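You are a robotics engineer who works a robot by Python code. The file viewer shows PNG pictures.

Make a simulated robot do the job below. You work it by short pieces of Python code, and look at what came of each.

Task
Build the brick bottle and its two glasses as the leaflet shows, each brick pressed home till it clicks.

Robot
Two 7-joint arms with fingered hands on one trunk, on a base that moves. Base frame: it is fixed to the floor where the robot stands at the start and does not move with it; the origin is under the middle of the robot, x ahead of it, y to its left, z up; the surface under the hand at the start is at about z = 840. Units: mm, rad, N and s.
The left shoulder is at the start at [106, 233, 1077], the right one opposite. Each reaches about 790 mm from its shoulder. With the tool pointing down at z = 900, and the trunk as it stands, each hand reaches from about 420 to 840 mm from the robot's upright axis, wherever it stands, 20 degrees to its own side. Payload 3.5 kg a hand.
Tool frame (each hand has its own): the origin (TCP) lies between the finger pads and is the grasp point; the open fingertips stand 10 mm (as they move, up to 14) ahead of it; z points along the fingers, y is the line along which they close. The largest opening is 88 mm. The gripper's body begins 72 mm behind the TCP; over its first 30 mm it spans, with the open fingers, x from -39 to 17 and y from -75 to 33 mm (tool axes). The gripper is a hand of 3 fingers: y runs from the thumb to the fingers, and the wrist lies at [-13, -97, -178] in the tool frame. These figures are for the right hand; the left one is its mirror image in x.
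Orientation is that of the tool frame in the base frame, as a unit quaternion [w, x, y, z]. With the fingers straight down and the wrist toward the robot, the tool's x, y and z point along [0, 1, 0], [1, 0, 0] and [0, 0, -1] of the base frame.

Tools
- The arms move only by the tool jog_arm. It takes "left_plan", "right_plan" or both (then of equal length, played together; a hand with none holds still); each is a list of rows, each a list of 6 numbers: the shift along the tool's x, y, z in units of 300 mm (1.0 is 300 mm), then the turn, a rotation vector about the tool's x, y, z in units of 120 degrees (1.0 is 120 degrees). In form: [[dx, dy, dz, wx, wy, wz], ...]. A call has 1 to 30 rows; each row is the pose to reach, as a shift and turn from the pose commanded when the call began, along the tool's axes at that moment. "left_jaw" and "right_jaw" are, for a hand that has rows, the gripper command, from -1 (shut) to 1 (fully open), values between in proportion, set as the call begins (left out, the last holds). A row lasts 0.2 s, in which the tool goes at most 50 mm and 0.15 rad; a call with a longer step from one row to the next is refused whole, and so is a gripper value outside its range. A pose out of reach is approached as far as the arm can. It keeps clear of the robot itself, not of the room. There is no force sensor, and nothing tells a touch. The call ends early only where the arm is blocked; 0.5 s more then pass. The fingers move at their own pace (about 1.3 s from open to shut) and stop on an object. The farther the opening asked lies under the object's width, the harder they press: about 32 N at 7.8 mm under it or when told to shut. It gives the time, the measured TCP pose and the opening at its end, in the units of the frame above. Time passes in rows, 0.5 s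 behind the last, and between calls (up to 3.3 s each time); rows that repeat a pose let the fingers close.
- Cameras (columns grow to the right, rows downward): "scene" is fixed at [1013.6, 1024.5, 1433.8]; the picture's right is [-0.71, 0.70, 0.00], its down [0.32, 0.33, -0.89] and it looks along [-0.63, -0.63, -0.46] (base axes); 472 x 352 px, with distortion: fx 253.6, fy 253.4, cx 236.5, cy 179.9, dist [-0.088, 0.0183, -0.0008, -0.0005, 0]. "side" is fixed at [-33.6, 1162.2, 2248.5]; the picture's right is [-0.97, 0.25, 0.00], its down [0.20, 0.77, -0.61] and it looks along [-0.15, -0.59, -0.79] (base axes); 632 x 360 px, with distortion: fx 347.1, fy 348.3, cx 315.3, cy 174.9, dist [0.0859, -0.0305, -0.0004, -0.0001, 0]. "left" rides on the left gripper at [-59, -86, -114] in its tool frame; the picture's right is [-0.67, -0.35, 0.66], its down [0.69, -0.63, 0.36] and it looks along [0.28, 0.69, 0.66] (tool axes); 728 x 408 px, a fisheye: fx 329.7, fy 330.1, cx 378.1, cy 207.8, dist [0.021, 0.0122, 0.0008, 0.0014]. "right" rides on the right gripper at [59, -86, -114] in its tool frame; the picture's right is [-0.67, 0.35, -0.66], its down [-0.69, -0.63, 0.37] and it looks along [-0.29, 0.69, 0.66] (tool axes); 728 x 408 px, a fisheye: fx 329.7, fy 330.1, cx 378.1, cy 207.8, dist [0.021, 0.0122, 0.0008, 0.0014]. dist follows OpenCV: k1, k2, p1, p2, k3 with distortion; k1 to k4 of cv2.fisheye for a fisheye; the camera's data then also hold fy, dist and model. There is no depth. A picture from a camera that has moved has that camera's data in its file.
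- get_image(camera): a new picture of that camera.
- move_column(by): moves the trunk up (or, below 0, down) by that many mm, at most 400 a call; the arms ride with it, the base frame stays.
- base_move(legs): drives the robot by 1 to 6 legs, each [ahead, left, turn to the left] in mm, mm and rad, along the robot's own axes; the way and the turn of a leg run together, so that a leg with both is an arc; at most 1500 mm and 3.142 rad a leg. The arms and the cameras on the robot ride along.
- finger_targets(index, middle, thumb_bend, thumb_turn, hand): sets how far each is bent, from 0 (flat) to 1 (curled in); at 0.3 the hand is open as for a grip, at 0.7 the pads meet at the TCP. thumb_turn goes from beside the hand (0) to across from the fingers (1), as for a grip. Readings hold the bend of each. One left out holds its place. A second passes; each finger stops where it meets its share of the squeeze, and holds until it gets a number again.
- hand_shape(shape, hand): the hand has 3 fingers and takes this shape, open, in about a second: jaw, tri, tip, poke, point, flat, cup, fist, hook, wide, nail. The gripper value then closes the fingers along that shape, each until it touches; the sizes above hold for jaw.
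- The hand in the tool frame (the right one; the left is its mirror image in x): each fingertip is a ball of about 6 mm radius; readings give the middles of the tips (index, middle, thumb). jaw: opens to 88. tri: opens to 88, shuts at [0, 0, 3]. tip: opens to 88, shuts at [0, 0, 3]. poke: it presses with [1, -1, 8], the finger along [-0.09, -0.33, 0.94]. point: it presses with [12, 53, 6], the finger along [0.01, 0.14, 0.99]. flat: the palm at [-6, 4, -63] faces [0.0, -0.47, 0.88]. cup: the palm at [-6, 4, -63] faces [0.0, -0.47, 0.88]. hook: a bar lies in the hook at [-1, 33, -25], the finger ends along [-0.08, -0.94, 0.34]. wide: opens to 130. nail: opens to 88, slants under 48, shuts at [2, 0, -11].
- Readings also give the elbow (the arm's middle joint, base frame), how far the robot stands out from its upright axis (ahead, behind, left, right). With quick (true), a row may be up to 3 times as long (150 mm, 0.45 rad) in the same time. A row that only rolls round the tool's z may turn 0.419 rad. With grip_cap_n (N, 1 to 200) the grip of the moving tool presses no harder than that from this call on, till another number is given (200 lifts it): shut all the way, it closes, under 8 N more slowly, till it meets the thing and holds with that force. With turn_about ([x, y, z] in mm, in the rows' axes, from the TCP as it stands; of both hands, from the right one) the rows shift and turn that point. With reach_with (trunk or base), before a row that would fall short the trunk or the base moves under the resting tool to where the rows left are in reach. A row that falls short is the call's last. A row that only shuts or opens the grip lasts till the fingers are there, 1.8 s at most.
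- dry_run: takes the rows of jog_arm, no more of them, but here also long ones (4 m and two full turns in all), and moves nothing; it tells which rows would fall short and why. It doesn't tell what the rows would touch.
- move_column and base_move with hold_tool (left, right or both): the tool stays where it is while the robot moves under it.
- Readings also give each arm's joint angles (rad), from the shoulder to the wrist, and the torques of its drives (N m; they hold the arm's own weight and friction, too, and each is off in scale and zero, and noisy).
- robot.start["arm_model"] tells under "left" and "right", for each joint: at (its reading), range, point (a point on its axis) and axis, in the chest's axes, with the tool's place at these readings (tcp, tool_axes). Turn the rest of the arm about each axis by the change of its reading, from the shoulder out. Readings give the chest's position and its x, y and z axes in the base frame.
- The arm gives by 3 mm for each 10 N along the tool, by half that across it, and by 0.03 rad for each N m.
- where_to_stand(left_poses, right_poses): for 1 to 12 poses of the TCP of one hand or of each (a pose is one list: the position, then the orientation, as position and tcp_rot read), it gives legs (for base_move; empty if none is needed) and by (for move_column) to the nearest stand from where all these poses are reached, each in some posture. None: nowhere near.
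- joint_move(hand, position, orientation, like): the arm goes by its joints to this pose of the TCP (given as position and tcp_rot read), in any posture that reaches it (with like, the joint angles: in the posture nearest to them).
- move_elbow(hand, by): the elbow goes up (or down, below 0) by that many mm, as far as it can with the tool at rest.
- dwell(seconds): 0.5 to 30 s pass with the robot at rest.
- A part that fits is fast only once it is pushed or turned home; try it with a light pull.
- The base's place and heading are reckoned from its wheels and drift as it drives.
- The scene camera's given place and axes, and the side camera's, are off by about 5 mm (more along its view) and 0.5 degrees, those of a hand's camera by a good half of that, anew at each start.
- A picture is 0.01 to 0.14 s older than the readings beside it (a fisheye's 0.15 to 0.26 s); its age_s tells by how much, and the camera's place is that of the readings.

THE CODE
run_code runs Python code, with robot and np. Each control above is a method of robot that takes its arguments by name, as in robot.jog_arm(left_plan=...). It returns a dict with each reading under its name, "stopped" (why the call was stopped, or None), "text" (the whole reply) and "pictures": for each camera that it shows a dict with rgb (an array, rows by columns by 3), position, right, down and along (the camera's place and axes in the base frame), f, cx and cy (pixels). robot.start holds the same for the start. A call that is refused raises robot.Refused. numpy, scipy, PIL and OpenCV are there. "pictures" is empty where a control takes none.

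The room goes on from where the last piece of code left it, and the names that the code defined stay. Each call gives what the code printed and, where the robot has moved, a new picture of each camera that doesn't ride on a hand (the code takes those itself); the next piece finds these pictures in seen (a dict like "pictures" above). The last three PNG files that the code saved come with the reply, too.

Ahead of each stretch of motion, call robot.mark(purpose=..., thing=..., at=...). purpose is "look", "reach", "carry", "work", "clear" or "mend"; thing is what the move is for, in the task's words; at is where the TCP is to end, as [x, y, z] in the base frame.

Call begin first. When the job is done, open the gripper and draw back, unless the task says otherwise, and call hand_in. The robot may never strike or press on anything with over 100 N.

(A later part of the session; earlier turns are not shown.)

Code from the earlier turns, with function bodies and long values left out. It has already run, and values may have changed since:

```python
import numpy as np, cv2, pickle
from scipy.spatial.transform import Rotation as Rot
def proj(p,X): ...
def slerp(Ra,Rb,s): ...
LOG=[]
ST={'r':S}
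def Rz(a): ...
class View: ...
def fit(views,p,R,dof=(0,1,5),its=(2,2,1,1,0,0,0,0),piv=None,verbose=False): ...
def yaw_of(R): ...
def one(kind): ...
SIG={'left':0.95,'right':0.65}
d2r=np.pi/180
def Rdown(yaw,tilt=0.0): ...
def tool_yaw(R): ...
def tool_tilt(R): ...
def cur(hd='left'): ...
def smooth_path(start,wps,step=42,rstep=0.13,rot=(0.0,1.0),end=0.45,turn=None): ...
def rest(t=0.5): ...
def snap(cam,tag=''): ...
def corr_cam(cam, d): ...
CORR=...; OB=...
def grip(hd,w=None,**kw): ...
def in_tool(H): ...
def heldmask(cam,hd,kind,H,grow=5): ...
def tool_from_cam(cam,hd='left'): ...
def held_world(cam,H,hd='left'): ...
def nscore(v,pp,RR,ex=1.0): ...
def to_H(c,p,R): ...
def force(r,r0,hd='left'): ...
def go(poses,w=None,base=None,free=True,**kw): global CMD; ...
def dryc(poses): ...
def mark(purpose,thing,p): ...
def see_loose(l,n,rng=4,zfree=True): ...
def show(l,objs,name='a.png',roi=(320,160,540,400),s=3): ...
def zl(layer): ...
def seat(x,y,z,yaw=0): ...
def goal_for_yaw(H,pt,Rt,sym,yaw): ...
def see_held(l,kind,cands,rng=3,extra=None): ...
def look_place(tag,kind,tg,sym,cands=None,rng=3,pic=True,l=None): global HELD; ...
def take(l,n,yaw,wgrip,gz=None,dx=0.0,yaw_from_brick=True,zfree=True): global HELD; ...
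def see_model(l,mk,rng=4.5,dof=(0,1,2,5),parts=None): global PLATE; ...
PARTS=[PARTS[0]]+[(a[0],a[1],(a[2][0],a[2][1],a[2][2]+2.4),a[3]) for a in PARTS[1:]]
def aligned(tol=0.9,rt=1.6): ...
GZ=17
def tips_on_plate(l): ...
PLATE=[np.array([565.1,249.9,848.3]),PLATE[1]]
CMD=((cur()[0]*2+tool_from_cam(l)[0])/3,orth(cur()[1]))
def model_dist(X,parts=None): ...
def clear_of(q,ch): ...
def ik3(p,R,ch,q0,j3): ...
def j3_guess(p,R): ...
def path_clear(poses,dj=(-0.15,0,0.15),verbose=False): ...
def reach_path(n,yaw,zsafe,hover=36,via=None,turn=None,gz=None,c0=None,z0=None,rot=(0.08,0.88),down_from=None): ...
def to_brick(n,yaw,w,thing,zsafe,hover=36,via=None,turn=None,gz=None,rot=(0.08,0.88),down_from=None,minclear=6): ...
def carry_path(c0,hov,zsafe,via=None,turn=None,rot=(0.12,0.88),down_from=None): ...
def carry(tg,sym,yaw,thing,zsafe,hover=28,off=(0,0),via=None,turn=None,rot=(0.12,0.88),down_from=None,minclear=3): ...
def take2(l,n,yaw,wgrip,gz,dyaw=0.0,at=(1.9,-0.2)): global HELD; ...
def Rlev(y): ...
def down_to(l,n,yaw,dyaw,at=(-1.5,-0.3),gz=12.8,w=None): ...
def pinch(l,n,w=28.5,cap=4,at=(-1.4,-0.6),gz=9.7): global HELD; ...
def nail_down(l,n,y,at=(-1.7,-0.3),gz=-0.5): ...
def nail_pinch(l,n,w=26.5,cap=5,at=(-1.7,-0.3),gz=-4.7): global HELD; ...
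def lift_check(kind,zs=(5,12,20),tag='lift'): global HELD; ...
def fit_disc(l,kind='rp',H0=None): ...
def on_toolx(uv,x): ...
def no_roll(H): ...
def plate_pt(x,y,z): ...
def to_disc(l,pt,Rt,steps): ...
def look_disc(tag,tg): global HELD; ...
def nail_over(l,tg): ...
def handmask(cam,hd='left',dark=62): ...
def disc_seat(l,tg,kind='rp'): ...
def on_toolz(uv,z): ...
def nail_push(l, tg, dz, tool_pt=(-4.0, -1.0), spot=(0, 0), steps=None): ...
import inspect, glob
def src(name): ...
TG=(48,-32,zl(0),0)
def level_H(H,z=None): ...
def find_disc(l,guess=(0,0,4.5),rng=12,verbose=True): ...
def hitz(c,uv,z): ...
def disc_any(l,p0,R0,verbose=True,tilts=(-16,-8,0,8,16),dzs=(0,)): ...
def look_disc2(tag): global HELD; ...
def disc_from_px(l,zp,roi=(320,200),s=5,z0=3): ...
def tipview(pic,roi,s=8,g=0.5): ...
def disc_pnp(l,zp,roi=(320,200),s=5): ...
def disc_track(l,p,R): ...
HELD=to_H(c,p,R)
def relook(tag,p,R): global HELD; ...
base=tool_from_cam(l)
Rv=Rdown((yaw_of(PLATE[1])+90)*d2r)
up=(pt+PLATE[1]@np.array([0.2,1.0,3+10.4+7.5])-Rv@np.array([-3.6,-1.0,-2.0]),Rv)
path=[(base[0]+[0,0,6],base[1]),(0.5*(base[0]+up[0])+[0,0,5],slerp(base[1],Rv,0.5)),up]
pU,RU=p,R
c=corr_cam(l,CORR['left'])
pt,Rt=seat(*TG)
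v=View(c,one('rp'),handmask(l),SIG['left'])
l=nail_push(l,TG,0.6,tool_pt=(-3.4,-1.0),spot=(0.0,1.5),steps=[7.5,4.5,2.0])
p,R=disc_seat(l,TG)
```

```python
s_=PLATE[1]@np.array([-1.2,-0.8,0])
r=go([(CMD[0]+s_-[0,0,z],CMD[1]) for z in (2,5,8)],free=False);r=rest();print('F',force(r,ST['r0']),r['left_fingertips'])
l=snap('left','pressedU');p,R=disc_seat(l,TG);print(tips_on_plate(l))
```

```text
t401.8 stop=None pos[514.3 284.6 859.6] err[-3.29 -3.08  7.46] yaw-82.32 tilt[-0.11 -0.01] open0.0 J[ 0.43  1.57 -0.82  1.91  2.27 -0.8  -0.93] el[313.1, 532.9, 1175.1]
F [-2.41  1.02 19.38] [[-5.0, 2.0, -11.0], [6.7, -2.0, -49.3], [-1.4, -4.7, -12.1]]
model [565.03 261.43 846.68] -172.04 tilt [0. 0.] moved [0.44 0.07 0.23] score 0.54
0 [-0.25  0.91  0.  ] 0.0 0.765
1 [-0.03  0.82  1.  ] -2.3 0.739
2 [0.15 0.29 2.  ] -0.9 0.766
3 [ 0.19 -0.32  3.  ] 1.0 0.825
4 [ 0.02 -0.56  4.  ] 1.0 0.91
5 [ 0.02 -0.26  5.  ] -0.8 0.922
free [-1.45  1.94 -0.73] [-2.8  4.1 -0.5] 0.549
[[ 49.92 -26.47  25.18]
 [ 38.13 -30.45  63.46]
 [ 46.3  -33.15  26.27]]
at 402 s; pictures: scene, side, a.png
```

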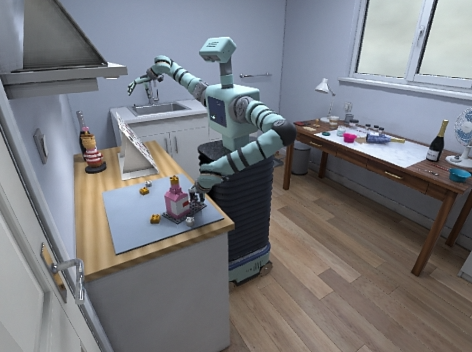

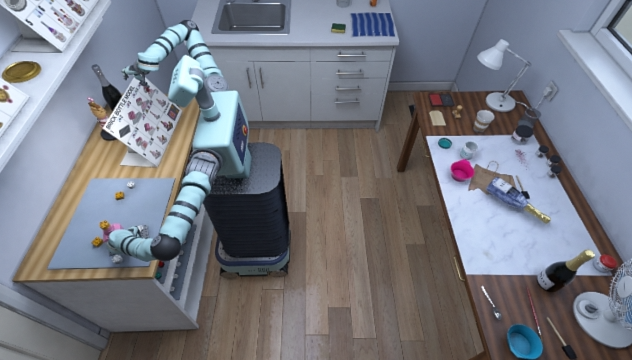

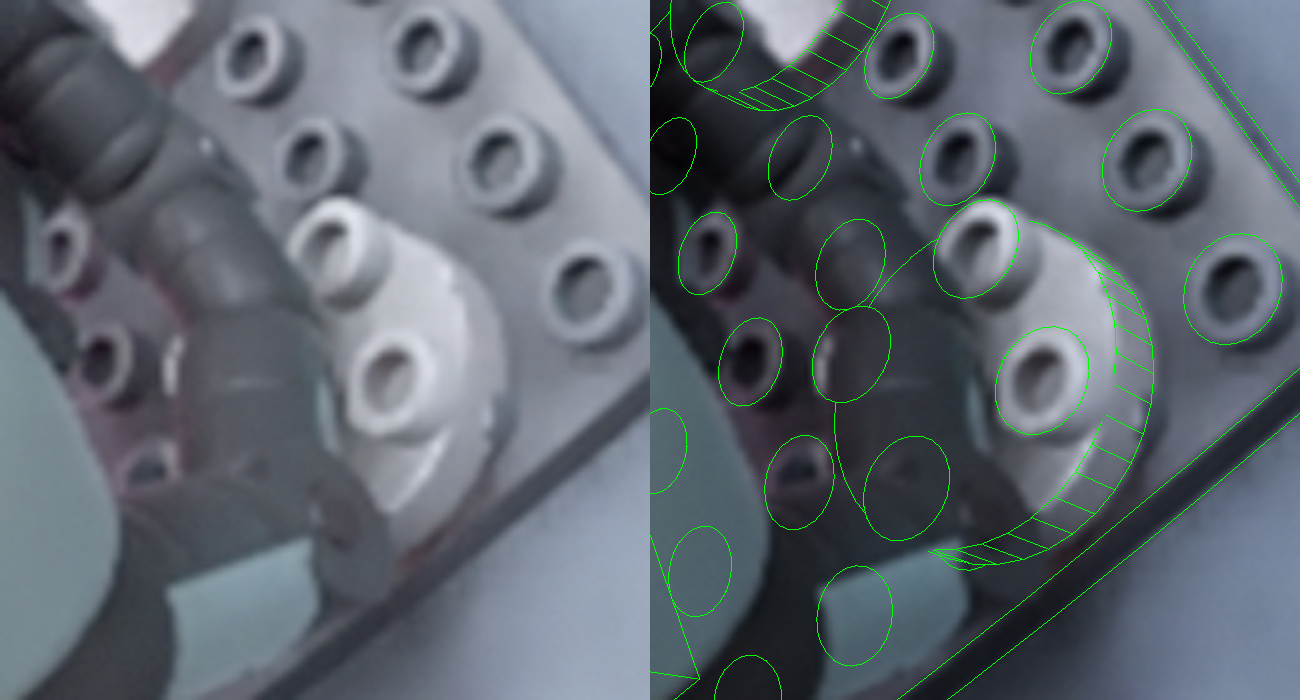

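```python
def disc_tilt(l,tg,kind='rp'):
    c=corr_cam(l,CORR['left']);pt,Rt=seat(*tg);see_model(l,heldmask(l,'left',kind,to_H(c,pt+[0,0,1],Rt),7),parts=[a for a in PARTS if tuple(a[2])!=tuple(tg[:3])]);pt,Rt=seat(*tg)
    v=View(c,one(kind),handmask(l),SIG['left']);print('flush',round(float(nscore(v,pt,Rt,0)),3))
    for dz in (0,1.5):
        p,R,inf=fit([v],pt+[0,0,dz],Rt,(2,3,4),(1,0,0,0,0,0),piv=(0,0,0));print((PLATE[1].T@(p-pt)).round(2),np.degrees(Rot.from_matrix(Rt.T@R).as_rotvec()).round(1),round(float(nscore(v,p,R,0)),3))
    return p,R
keep=[PLATE[0].copy(),PLATE[1].copy()]
PLATE=[np.array([568.9,259.9,846.9]),Rz(-170.8*d2r)];l1=LOG[137][1];p1,R1=disc_tilt(l1,(48,32,zl(0),0));show(l1,[(PARTS,*PLATE)],'b.png',roi=(330,200,460,340),s=5);print(tips_on_plate(l1))
PLATE=keep;p,R=disc_tilt(l,TG);show(l,[(PARTS+[('whitef2','rp',TG[:3],0.0)],*PLATE)],'a.png',roi=(330,200,460,340),s=5)
```

```text
model [568.85 259.95 846.94] -170.79 tilt [0. 0.] moved [-0.05  0.05  0.04] score 0.58
flush 0.667
[0.   0.   0.41] [-0.1  1.6 -0. ] 0.63
[0.   0.   0.45] [-0.2  1.8 -0. ] 0.626
[[49.06 34.56 24.2 ]
 [38.5  30.61 62.98]
 [47.98 27.35 25.16]]
model [565.02 261.44 846.7 ] -172.05 tilt [0. 0.] moved [-0.01  0.01  0.02] score 0.54
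flush 0.958
[0.   0.   1.37] [-2.9  2.  -0.1] 0.611
[0.   0.   1.26] [-4.3  1.6  0. ] 0.565
at 402 s; pictures: b.png, a.png
```

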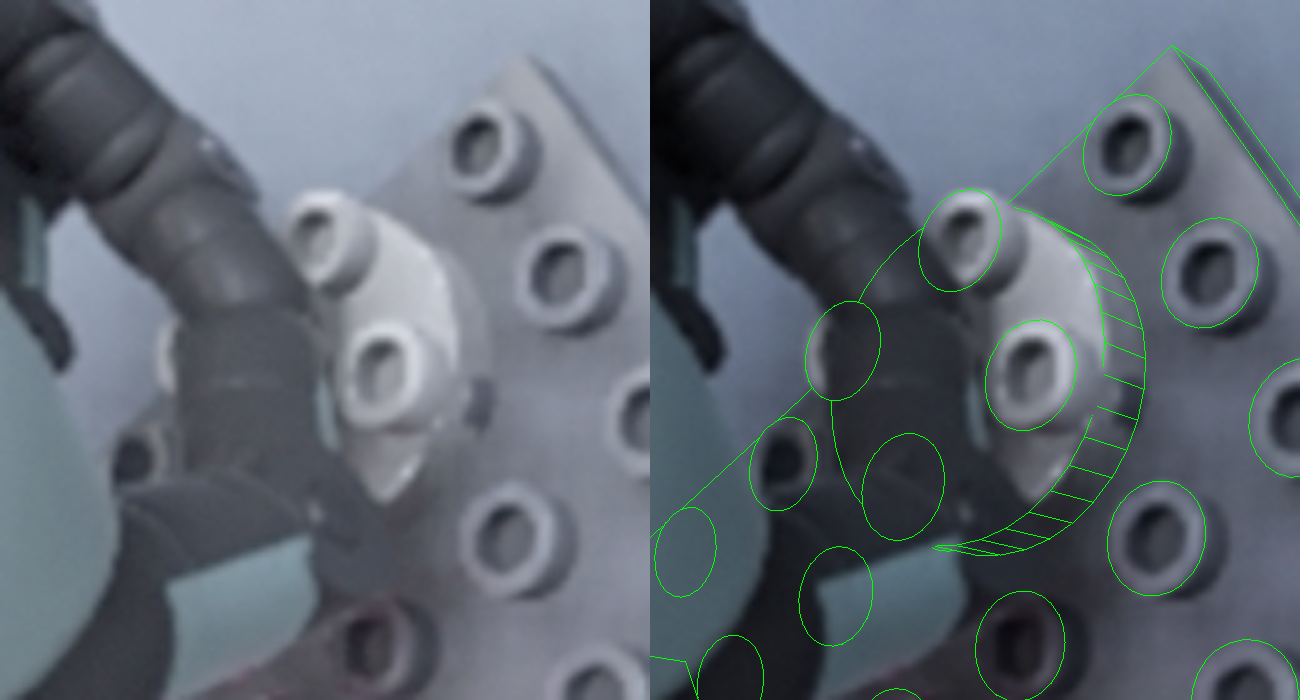

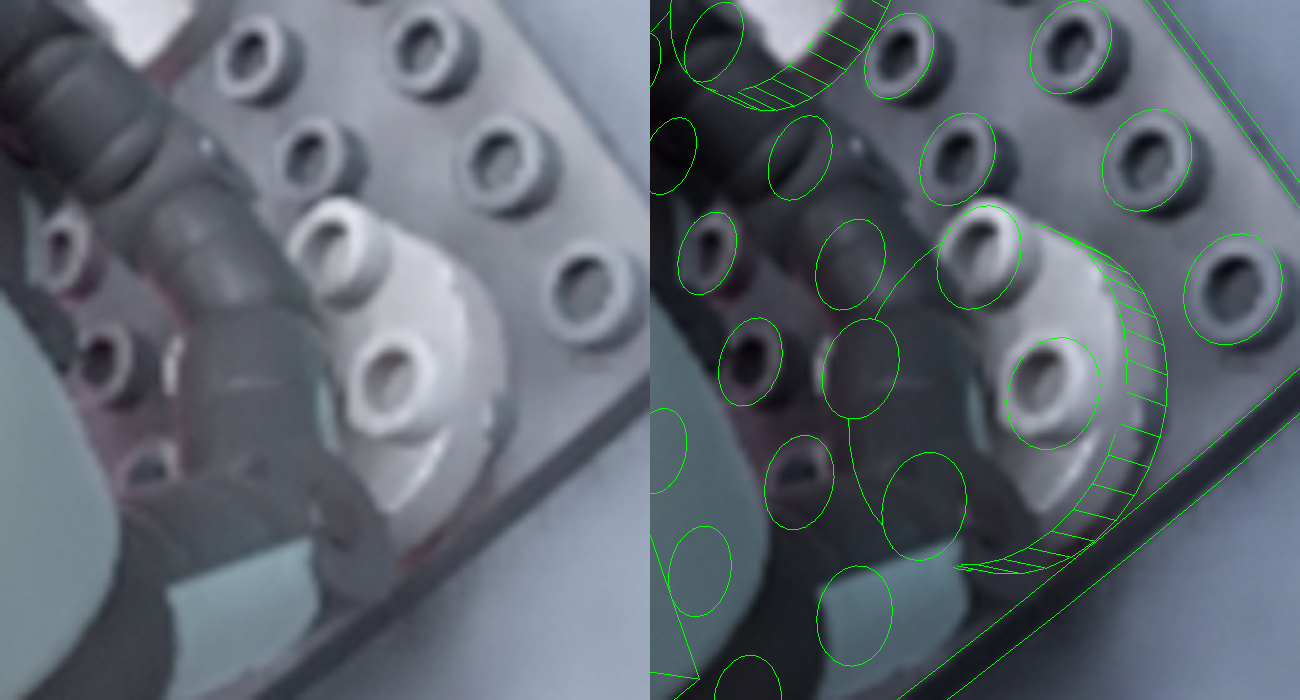

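```python
c0=CMD;s_=PLATE[1]@np.array([-0.5,-4.5,0])
r=go([(c0[0]+[0,0,6],c0[1]),(c0[0]+[0,0,10],c0[1]),(c0[0]+s_+[0,0,10],c0[1]),(c0[0]+s_+[0,0,10],c0[1]),(c0[0]+s_+[0,0,6],c0[1]),(c0[0]+s_+[0,0,2],c0[1]),(c0[0]+s_+[0,0,-1.5],c0[1])],free=False);r=rest();print('F',force(r,ST['r0']),r['left_fingertips'])
l=snap('left','pressedU2');p,R=disc_tilt(l,TG);show(l,[(PARTS+[('whitef2','rp',TG[:3],0.0)],*PLATE)],'a.png',roi=(330,200,460,340),s=5);print(tips_on_plate(l))
```

```text
t404.2 stop=None pos[517.5 292.9 858.7] err[0.04 0.69 8.06] yaw-82.20 tilt[0.55 0.38] open0.0 J[ 0.41  1.57 -0.81  1.9   2.27 -0.79 -0.95] el[311.4, 531.6, 1176.3]
F [ 1.65  5.24 21.38] [[-5.0, 2.0, -11.0], [6.7, -2.0, -49.3], [-0.9, -5.0, -11.6]]
model [565.86 265.1  847.32] -173.3 tilt [0. 0.] moved [0.83 3.66 0.62] score 0.51
flush 0.619
[0.   0.   0.11] [1.  1.4 0. ] 0.576
[0.   0.   0.11] [0.7 1.2 0. ] 0.578
[[ 49.93 -29.56  23.41]
 [ 38.71 -33.65  61.84]
 [ 45.98 -36.64  24.08]]
at 405 s; pictures: scene, side, a.png
```

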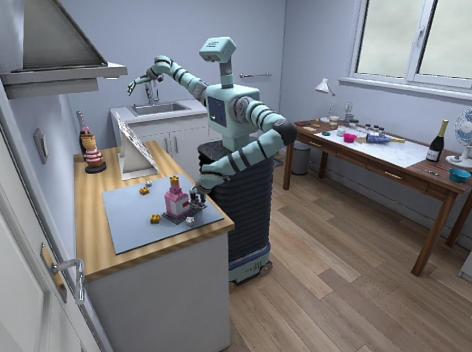

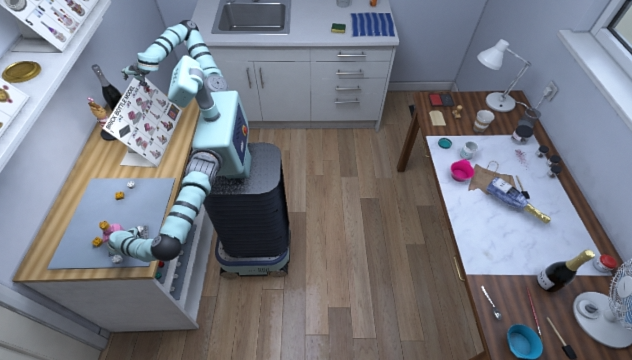

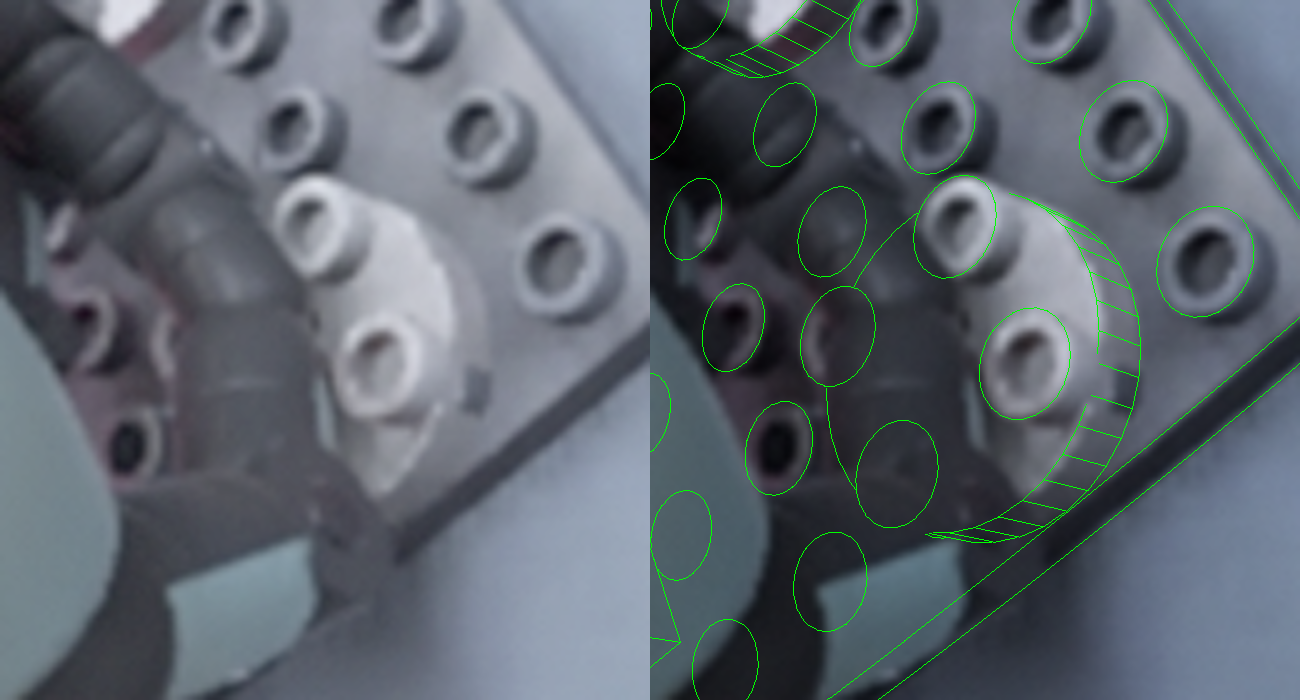

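```python
PARTS.append(('whitef2','rp',(48,-32,zl(0)),0.0))
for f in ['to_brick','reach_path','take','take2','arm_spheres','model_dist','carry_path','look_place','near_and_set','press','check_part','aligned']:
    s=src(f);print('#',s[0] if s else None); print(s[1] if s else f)
print({n:(OB[n][1].round(1),round(yaw_of(OB[n][2]),1)) for n in OB})
```

```text
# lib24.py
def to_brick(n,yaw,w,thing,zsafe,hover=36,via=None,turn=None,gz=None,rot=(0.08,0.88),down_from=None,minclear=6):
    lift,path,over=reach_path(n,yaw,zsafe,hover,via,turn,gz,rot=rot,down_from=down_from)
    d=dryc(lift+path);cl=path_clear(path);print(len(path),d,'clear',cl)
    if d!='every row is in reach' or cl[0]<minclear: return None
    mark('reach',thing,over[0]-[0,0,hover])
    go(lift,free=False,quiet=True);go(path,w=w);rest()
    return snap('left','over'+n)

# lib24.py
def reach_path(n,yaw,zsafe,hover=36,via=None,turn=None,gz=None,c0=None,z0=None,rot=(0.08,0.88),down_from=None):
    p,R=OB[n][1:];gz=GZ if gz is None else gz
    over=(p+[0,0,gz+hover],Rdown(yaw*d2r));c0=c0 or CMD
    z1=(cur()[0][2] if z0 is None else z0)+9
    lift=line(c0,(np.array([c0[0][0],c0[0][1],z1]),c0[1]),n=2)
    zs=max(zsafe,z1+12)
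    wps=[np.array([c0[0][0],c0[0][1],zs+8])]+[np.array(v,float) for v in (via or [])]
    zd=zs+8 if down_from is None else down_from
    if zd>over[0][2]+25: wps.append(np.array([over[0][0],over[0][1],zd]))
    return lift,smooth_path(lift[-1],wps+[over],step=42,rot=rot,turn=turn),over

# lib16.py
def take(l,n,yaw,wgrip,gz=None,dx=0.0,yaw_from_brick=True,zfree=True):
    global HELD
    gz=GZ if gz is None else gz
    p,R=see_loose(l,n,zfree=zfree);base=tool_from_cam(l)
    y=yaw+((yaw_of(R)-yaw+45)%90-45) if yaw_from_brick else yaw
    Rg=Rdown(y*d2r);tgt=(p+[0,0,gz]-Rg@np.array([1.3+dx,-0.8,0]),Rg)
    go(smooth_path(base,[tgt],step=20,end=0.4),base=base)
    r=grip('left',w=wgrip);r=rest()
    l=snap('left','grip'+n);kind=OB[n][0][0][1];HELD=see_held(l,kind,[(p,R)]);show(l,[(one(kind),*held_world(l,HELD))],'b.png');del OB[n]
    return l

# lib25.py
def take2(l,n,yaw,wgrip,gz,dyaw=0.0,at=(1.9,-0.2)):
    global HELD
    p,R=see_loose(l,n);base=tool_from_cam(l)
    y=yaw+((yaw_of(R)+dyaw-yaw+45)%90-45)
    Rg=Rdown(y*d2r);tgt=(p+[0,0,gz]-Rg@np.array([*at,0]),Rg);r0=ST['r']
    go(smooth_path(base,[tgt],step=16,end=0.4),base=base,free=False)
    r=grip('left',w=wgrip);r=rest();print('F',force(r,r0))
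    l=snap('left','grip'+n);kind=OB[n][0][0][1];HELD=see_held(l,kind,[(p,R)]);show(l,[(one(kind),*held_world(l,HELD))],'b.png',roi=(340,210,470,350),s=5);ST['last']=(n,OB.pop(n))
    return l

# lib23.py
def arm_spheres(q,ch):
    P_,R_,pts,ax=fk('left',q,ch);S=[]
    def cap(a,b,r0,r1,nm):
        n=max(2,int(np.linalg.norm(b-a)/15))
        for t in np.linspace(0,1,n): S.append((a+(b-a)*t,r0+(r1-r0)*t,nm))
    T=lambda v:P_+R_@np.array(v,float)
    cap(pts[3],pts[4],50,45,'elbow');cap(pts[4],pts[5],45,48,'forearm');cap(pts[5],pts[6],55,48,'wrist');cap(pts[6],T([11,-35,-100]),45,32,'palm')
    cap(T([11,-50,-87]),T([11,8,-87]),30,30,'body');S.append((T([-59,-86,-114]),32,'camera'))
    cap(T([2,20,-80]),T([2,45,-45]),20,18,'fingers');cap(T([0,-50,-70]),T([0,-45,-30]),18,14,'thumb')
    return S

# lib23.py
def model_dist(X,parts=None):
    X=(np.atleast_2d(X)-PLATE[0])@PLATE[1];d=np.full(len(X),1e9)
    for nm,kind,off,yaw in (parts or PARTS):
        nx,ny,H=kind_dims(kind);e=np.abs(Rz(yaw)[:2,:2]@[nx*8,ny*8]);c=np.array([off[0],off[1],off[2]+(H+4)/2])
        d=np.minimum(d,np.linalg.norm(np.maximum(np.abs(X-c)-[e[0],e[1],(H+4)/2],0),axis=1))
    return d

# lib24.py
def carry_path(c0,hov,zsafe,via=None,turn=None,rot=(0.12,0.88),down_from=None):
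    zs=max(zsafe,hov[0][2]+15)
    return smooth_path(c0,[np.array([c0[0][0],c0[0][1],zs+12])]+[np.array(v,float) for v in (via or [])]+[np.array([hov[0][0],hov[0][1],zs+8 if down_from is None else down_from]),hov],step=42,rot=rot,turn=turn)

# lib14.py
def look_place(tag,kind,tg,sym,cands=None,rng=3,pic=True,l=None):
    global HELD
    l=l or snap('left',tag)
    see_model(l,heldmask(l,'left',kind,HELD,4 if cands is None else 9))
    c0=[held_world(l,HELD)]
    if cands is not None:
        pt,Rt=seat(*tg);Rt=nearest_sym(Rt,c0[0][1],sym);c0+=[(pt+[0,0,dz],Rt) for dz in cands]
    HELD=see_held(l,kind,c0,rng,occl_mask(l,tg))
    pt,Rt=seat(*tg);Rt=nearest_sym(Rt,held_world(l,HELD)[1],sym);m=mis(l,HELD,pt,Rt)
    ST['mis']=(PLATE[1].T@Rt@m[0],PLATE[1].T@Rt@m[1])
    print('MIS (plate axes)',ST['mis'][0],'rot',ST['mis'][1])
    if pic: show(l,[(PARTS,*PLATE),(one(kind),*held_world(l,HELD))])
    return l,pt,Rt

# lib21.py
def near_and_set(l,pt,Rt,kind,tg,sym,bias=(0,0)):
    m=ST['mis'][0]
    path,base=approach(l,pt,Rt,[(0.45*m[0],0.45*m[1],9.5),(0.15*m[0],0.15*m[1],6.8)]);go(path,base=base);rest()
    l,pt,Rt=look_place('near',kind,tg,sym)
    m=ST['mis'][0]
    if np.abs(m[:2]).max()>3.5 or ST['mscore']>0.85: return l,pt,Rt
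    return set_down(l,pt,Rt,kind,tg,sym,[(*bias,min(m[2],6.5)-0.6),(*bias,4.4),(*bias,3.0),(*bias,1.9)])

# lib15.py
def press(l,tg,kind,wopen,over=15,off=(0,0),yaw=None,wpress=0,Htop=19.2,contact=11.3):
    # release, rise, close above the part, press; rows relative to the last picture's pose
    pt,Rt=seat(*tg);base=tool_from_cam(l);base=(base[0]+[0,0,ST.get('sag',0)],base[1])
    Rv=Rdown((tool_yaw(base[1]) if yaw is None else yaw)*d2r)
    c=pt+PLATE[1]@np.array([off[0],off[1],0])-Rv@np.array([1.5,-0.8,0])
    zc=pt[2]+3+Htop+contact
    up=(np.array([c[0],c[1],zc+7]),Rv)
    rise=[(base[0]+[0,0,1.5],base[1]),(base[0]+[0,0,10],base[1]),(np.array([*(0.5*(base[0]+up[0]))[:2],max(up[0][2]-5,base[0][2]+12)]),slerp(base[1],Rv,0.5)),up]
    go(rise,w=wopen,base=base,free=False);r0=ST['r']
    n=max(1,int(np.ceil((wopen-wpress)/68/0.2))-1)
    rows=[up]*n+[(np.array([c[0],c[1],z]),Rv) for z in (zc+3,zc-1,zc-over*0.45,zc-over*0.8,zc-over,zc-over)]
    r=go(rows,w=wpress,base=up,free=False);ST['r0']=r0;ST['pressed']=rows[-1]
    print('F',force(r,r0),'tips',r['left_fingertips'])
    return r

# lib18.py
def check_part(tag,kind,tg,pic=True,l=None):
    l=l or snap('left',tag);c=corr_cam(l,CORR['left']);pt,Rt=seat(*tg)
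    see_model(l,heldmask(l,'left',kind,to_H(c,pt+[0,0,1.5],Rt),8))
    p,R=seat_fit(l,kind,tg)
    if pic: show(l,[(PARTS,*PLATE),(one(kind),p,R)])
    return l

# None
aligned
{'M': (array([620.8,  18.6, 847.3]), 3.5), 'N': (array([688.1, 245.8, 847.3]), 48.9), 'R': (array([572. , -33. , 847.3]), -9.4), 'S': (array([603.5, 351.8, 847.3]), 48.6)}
at 405 s; pictures: none, as the robot has not moved
```

```python
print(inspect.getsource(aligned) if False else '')
for tag in ('gripU3b','downU3','hov'):
    pic=[p_ for cn,p_ in LOG if p_['tag']==tag][-1]
    for n in ('S','M','R'):
        uv=proj(corr_cam(pic,CORR['left']),OB[n][1]+[0,0,10])
        if 15<uv[0]<713 and 12<uv[1]<398:
            print(tag,uv.round(0),end=' ');see_loose(pic,n,rng=6,zfree=False)
print('S on plate',PLATE[1].T@(OB['S'][1]-PLATE[0]),yaw_of(PLATE[1]))
for y in (-53,-45,-41,-35,-30,-23,-15,-5,7,20,37,45,55,67):
    print('pickS',y,[path_clear([(OB['S'][1]+[0,0,GZ+h],Rdown(y*d2r))]) for h in (0,36)])
for tg in ((48,32,zl(0)+6.4),(48,-32,zl(0)+6.4),(48,32,zl(0)+25.6),(48,-32,zl(0)+25.6)):
    print(tg,[(y,path_clear([(plate_pt(*tg)+[0,0,GZ]-Rdown(y*d2r)@np.array([0.5,0,0]),Rdown(y*d2r))])[:2]) for y in (-105,-95,-83,-70,-60,-50)])
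```

```text
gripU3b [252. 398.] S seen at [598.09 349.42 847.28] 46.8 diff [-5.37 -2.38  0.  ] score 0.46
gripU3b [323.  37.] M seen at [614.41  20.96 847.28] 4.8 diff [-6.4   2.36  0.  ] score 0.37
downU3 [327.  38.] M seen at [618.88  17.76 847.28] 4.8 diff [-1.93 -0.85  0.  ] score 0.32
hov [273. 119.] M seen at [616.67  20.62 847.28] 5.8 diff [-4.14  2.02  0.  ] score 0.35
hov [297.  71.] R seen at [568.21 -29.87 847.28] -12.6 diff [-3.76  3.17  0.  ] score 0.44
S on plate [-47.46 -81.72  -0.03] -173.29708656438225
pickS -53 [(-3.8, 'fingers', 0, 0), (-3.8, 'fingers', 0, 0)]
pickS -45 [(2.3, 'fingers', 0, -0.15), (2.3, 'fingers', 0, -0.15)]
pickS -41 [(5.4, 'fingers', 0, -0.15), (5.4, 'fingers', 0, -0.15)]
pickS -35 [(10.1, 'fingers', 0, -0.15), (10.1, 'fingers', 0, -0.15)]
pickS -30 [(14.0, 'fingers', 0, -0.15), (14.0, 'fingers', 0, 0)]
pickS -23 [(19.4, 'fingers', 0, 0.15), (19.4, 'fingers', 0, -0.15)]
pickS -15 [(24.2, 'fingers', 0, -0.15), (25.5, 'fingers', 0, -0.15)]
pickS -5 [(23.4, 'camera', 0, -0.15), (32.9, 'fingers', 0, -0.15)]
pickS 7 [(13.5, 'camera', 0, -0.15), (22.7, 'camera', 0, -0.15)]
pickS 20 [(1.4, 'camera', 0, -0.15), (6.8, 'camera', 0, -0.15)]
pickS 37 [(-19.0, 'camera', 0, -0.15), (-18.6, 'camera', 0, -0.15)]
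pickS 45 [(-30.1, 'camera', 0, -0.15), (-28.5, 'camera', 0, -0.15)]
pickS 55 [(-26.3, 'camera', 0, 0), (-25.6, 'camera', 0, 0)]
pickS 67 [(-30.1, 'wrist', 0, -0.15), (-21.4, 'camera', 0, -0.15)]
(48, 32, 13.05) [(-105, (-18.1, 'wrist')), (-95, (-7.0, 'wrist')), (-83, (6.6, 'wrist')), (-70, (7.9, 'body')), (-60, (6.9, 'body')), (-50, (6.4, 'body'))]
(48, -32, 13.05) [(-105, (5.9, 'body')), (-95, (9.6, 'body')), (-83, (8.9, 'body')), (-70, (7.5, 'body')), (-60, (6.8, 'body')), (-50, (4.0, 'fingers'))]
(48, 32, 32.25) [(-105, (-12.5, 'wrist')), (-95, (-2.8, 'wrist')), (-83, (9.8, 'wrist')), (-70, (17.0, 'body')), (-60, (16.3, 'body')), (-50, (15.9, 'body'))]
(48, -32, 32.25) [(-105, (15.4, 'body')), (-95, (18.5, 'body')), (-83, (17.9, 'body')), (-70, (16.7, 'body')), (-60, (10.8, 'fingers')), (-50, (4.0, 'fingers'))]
at 405 s; pictures: none, as the robot has not moved
```

```python
OB['S']=(OB['S'][0],np.array([601.5,351.0,847.3]),Rz(47.5*d2r))
c0=(np.array([CMD[0][0],CMD[0][1],888.]),CMD[1]);over=(OB['S'][1]+[0,0,GZ+30],Rdown(-29*d2r))
for via in ([(520,335,896),(560,362,897)],[(515,345,896),(565,368,897)],[(525,350,896),(575,365,897)]):
    for rot in ((0.05,0.9),(0.2,0.9),(0.3,1.0)):
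        path=smooth_path(c0,via+[over],step=42,rot=rot);print(via,rot,len(path),path_clear(path),dryc([c0]+path))
```

```text
[(520, 335, 896), (560, 362, 897)] (0.05, 0.9) 9 (-7.7, 'fingers', 3, -0.15) every row is in reach
[(520, 335, 896), (560, 362, 897)] (0.2, 0.9) 9 (-5.4, 'fingers', 2, -0.15) every row is in reach
[(520, 335, 896), (560, 362, 897)] (0.3, 1.0) 9 (-7.2, 'fingers', 2, -0.15) every row is in reach
[(515, 345, 896), (565, 368, 897)] (0.05, 0.9) 9 (-0.6, 'fingers', 3, -0.15) every row is in reach
[(515, 345, 896), (565, 368, 897)] (0.2, 0.9) 9 (1.4, 'fingers', 3, -0.15) every row is in reach
[(515, 345, 896), (565, 368, 897)] (0.3, 1.0) 9 (0.5, 'fingers', 2, -0.15) every row is in reach
[(525, 350, 896), (575, 365, 897)] (0.05, 0.9) 9 (-3.9, 'fingers', 3, -0.15) every row is in reach
[(525, 350, 896), (575, 365, 897)] (0.2, 0.9) 9 (-3.5, 'fingers', 2, -0.15) every row is in reach
[(525, 350, 896), (575, 365, 897)] (0.3, 1.0) 9 (-3.5, 'fingers', 2, -0.15) every row is in reach
at 405 s; pictures: scene, side
```

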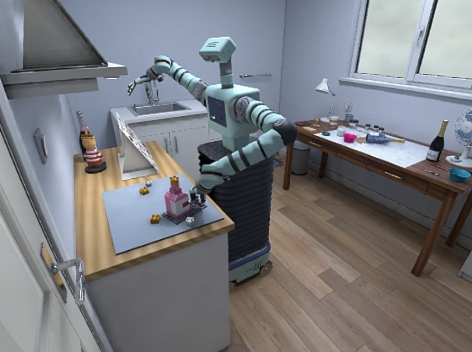

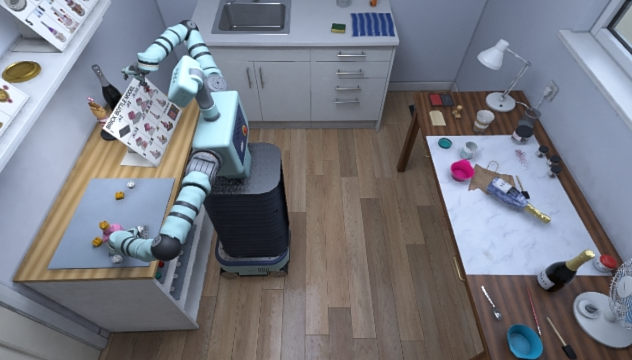

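```python
for via in ([(505,360,896),(560,385,897)],[(508,365,896),(570,385,897)],[(500,350,896),(545,380,897)],[(505,375,896),(575,388,897)]):
    for rot in ((0.05,0.9),(0.3,0.9),(0.45,0.95)):
        path=smooth_path(c0,via+[over],step=42,rot=rot);print(via,rot,len(path),path_clear(path,dj=(0,)),dryc([c0]+path))
```

```text
[(505, 360, 896), (560, 385, 897)] (0.05, 0.9) 9 (12.9, 'body', 0, 0) every row is in reach
[(505, 360, 896), (560, 385, 897)] (0.3, 0.9) 10 (13.1, 'fingers', 9, 0) every row is in reach
[(505, 360, 896), (560, 385, 897)] (0.45, 0.95) 10 (13.1, 'fingers', 9, 0) every row is in reach
[(508, 365, 896), (570, 385, 897)] (0.05, 0.9) 9 (11.7, 'fingers', 2, 0) every row is in reach
[(508, 365, 896), (570, 385, 897)] (0.3, 0.9) 10 (13.1, 'fingers', 9, 0) every row is in reach
[(508, 365, 896), (570, 385, 897)] (0.45, 0.95) 11 (13.1, 'fingers', 10, 0) every row is in reach
[(500, 350, 896), (545, 380, 897)] (0.05, 0.9) 9 (13.1, 'fingers', 8, 0) every row is in reach
[(500, 350, 896), (545, 380, 897)] (0.3, 0.9) 10 (13.1, 'fingers', 9, 0) every row is in reach
[(500, 350, 896), (545, 380, 897)] (0.45, 0.95) 10 (12.9, 'fingers', 8, 0) every row is in reach
[(505, 375, 896), (575, 388, 897)] (0.05, 0.9) 9 (12.7, 'body', 0, 0) every row is in reach
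[(505, 375, 896), (575, 388, 897)] (0.3, 0.9) 10 (13.1, 'fingers', 9, 0) every row is in reach
[(505, 375, 896), (575, 388, 897)] (0.45, 0.95) 11 (13.1, 'fingers', 10, 0) every row is in reach
at 405 s; pictures: scene, side
```

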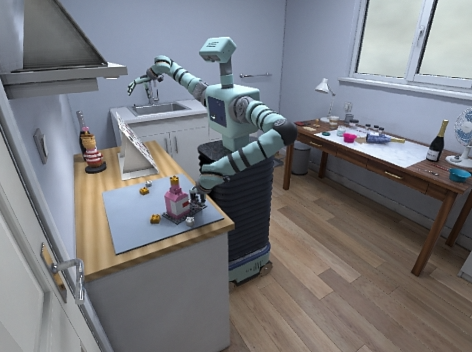

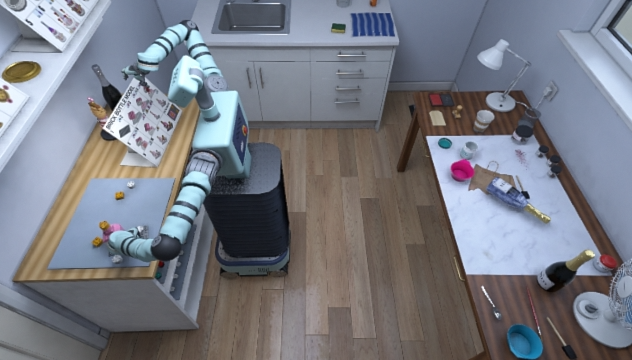

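```python
mark('reach','white round brick',over[0]-[0,0,30])
c1=(np.array([510.,303.,889.]),CMD[1])
go([(CMD[0]+[0,0,7],CMD[1]),(CMD[0]+[0,0,15],CMD[1]),(CMD[0]+[-1,1,27],CMD[1]),c1])
ST['r']=robot.hand_shape(shape='jaw',hand='left');print(ST['r']['left_fingertips'],cur()[0])
path=smooth_path(CMD,[(503,358,896),(558,385,897),over],step=42,rot=(0.2,0.9));print(path_clear(path),dryc(path))
go(path,w=46);rest()
l=snap('left','overS');p,R=see_loose(l,'S',rng=6);c=corr_cam(l,CORR['left']);print(in_tool(to_H(c,p,R)))
see_model(l,handmask(l))
show(l,[(PARTS,*PLATE),(OB['S'][0],p,R)],'a.png',roi=(180,100,520,400),s=2)
```

```text
t405.8 stop=None pos[510.  302.2 890.3] err[ 0.  -0.8  1.3] yaw-82.32 tilt[0.1  0.24] open0.0 J[ 0.36  1.69 -0.75  1.97  2.39 -0.79 -1.  ] el[298.9, 535.3, 1209.0]
[[-4.9, 45.5, 3.0], [9.6, 41.7, 2.9], [-0.4, -46.1, 2.6]] [510.4 302.  890. ]
(13.1, 'fingers', 9, -0.15) every row is in reach
t409.6 stop=None pos[600.2 349.5 894.2] err[-1.3 -1.5 -0.1] yaw-29.07 tilt[0. 0.] open45.6 J[ 0.55  1.72 -0.94  1.92  1.47 -0.46  0.41] el[305.3, 531.4, 1217.3]
S seen at [603.29 349.62 846.07] 46.2 diff [ 1.79 -1.38 -1.23] score 0.52
(array([ 0.55,  0.27, 47.39]), array([-0.01,  0.11]), 14.817377319999943)
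model [567.9  263.49 846.65] -173.3 tilt [0. 0.] moved [ 2.05 -1.61 -0.67] score 0.49
at 410 s; pictures: scene, side, a.png
```

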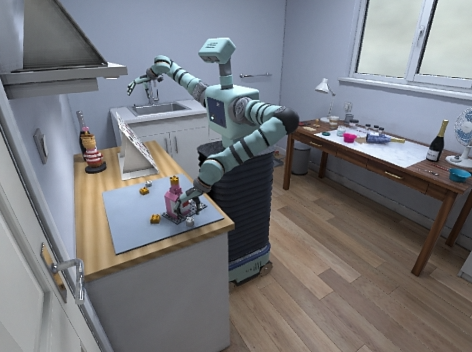

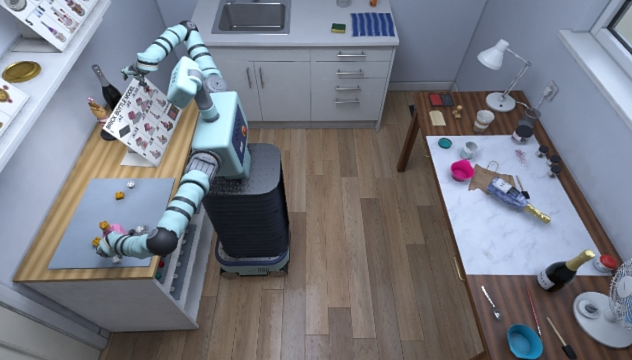

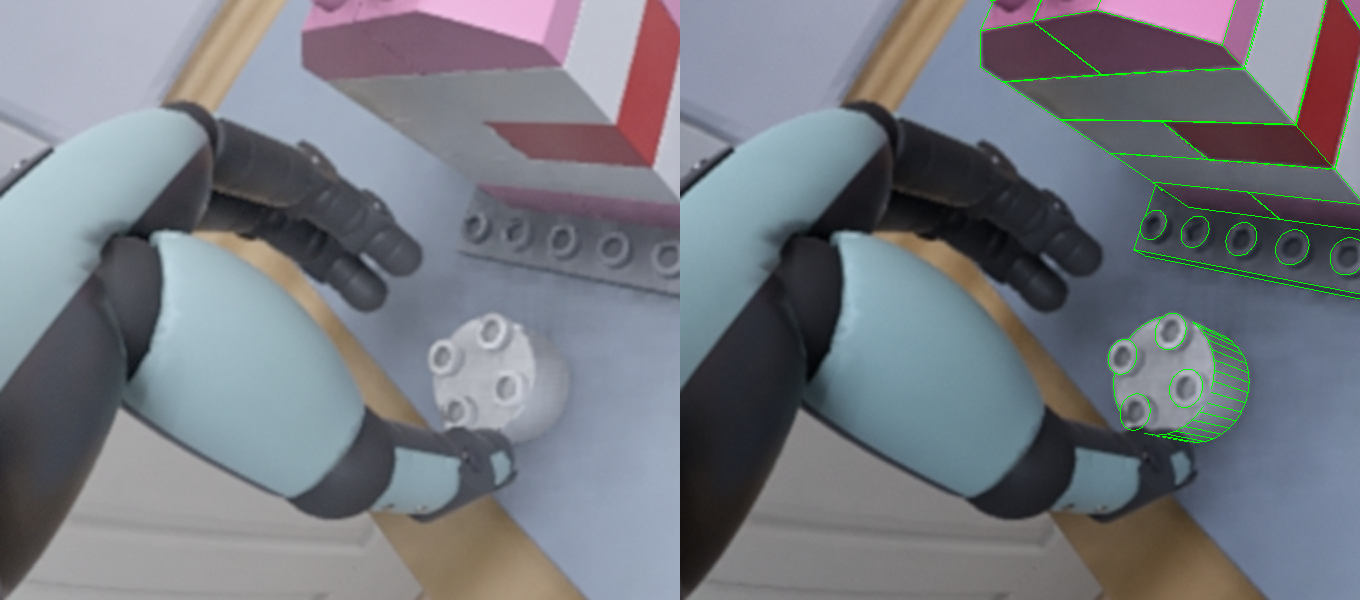

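```python
OB['S']=(OB['S'][0],p,R)
l=take(l,'S',-29,26.5,dx=-1.5,yaw_from_brick=False);print(ST['r']['left_fingertips'])
show(l,[(one('rd'),*held_world(l,HELD))],'b.png',roi=(330,200,480,350),s=4)
```

```text
S seen at [603.23 349.62 846.15] 46.3 diff [-0.06 -0.    0.08] score 0.52
t411.1 stop=None pos[603.2 350.  863.3] err[-0.83  0.59  0.15] yaw-29.07 tilt[0. 0.] open45.6 J[ 0.52  1.65 -0.95  1.87  1.38 -0.44  0.43] el[312.7, 529.1, 1194.6]
t 412.4 open 26.4 tips [[-5.3, 19.2, 2.9], [9.2, 18.2, 4.1], [-0.3, -19.6, 2.5]] bend [0.59, 0.59, 0.58, 1.0] pos [602.8, 352.0, 864.4] None
held [-0.78  0.19 15.9 ] tilt [-1.2   0.09] yaw 14.9 score 0.56 open 25.2
[[-5.6, 18.8, 3.7], [10.2, 18.6, 3.6], [-0.1, -20.4, 2.8]]
at 413 s; pictures: scene, side, b.png
```

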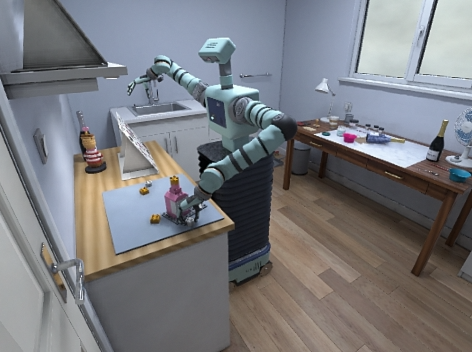

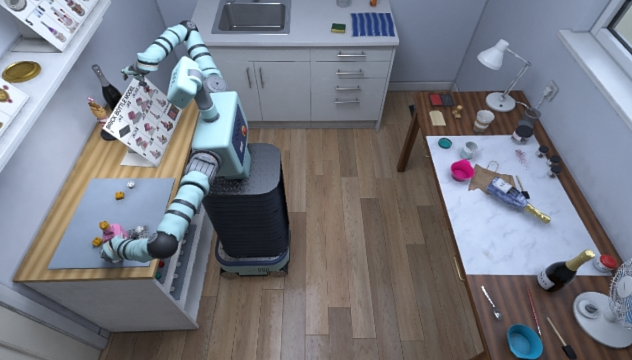

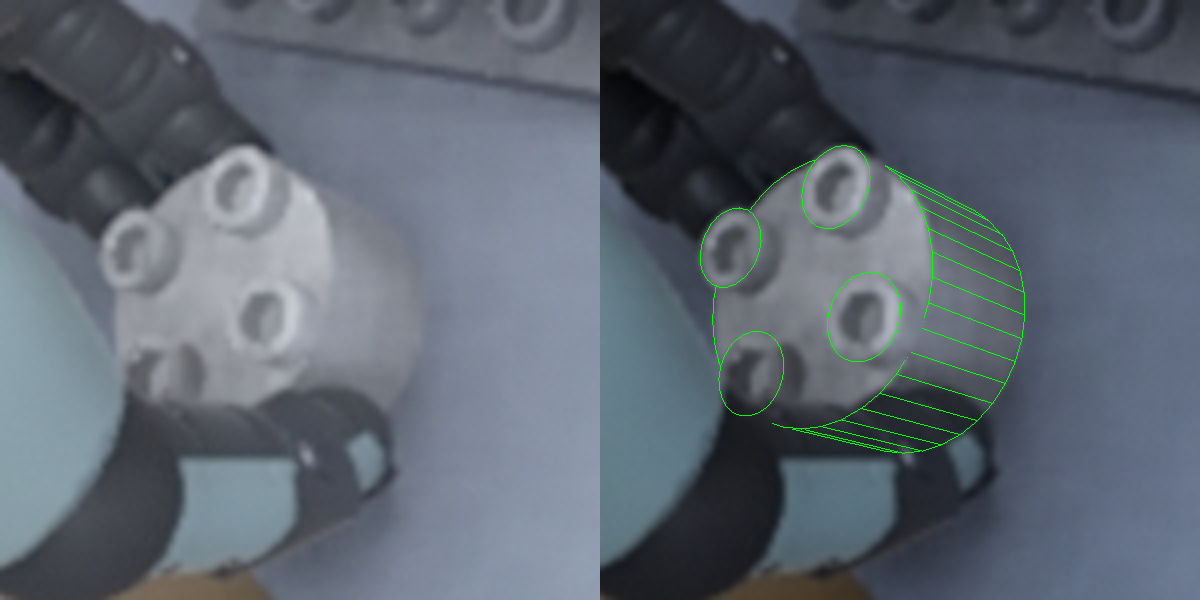

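```python
TG=(48,32,zl(0)+6.4,0)
pt,Rt=seat(*TG);hov=goal_for_yaw(HELD,pt+PLATE[1]@np.array([1.5,0,13]),Rt,4,-69);print(hov[0],tool_yaw(hov[1]),tool_tilt(hov[1]))
best=None
for via in ([(603,353,900),(560,388,900),(500,360,900),(497,285,900),(510,235,898)],[(603,353,895),(560,385,900),(495,365,900),(492,280,900)],[(600,356,895),(555,385,900),(490,355,900),(495,260,900)]):
    for rot in ((0.1,0.6),(0.15,0.5),(0.2,0.9)):
        path=smooth_path(CMD,via+[hov],step=42,rot=rot);cl=path_clear(path[:-1],dj=(0,));print(rot,len(path),cl)
        if best is None or cl[0]>best[0]: best=(cl[0],path)
path=best[1];print(dryc(path),path_clear(path,verbose=True))
```

```text
[523.43 226.55 888.58] -68.4411878149291 [-1.09 -0.53]
(0.1, 0.6) 10 (15.9, 'fingers', 0, 0)
(0.15, 0.5) 11 (16.0, 'fingers', 0, 0)
(0.2, 0.9) 9 (15.7, 'fingers', 0, 0)
(0.1, 0.6) 10 (16.5, 'fingers', 0, 0)
(0.15, 0.5) 11 (16.6, 'fingers', 0, 0)
(0.2, 0.9) 9 (16.2, 'fingers', 0, 0)
(0.1, 0.6) 10 (17.6, 'fingers', 0, 0)
(0.15, 0.5) 11 (17.6, 'fingers', 0, 0)
(0.2, 0.9) 9 (17.2, 'fingers', 0, 0)
0 [597. 357. 889.] -29 (17.59388423165496, 'fingers') 0.0
1 [578. 370. 897.] -36 (25.43048076690718, 'fingers') 0.0
2 [556. 378. 899.] -43 (31.95935280648972, 'fingers') 0.0
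3 [532. 374. 900.] -50 (27.519558097179925, 'fingers') 0.0
4 [510. 362. 900.] -57 (23.001578135537287, 'fingers') 0.0
5 [497. 343. 900.] -64 (27.880654146812674, 'fingers') 0.0
6 [492. 313. 900.] -68 (37.0571879841693, 'fingers') 0.0
7 [496. 274. 899.] -68 (34.44862978170424, 'body') 0.0
8 [512. 240. 893.] -68 (21.132952758470182, 'body') 0.0
9 [523. 227. 889.] -68 (10.888482493523597, 'body') 0.0
every row is in reach (10.9, 'body', 9, -0.15)
at 413 s; pictures: scene, side
```

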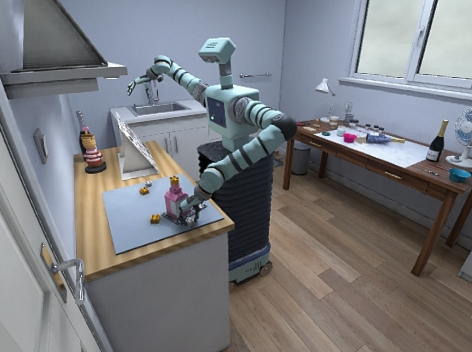

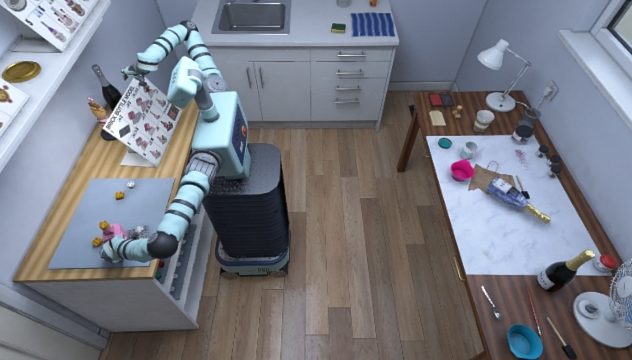

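```python
mark('carry','white round brick',hov[0]-[0,0,13])
go([(CMD[0]+[0,0,5],CMD[1]),(CMD[0]+[-0.5,1,14],CMD[1])])
l=snap('left','liftS');H0=in_tool(HELD)[0];HELD=see_held(l,'rd',[held_world(l,HELD)]);dH=in_tool(HELD)[0]-H0
if np.abs(dH).max()<2.5:
    hov=goal_for_yaw(HELD,pt+PLATE[1]@np.array([1.5,0,13]),Rt,4,-69)
    path=smooth_path(CMD,[(600,358,897),(555,385,900),(490,355,900),(495,260,900),hov],step=42,rot=(0.1,0.6));print(path_clear(path))
    go(path);rest();l,pt,Rt=look_place('hov','rd',TG,4)
```

```text
t413.8 stop=None pos[601.7 351.8 877.7] err[-0.43  0.33 -0.06] yaw-29.07 tilt[0. 0.] open25.4 J[ 0.53  1.68 -0.94  1.89  1.43 -0.45  0.41] el[309.6, 531.5, 1206.5]
held [-1.12 -0.2  16.2 ] tilt [0.35 0.61] yaw 16.1 score 0.54 open 25.4
(13.3, 'body', 9, -0.15)
t416.4 stop=None pos[522.6 225.5 887.1] err[-0.83 -0.81 -1.81] yaw-67.40 tilt[ 0.54 -0.36] open24.2 J[ 0.61  1.58 -0.94  2.13  1.73 -0.61 -0.18] el[328.4, 524.8, 1186.7]
model [565.3  265.12 845.74] -173.12 tilt [0. 0.] moved [-2.6   1.63 -0.91] score 0.54
held [-0.94 -1.27 16.49] tilt [-2.89  0.17] yaw 16.2 score 0.55 open 24.2
MIS (plate axes) [ 0.23  1.05 11.94] rot [-0.45  3.26 -0.37]
at 417 s; pictures: scene, side, a.png
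```

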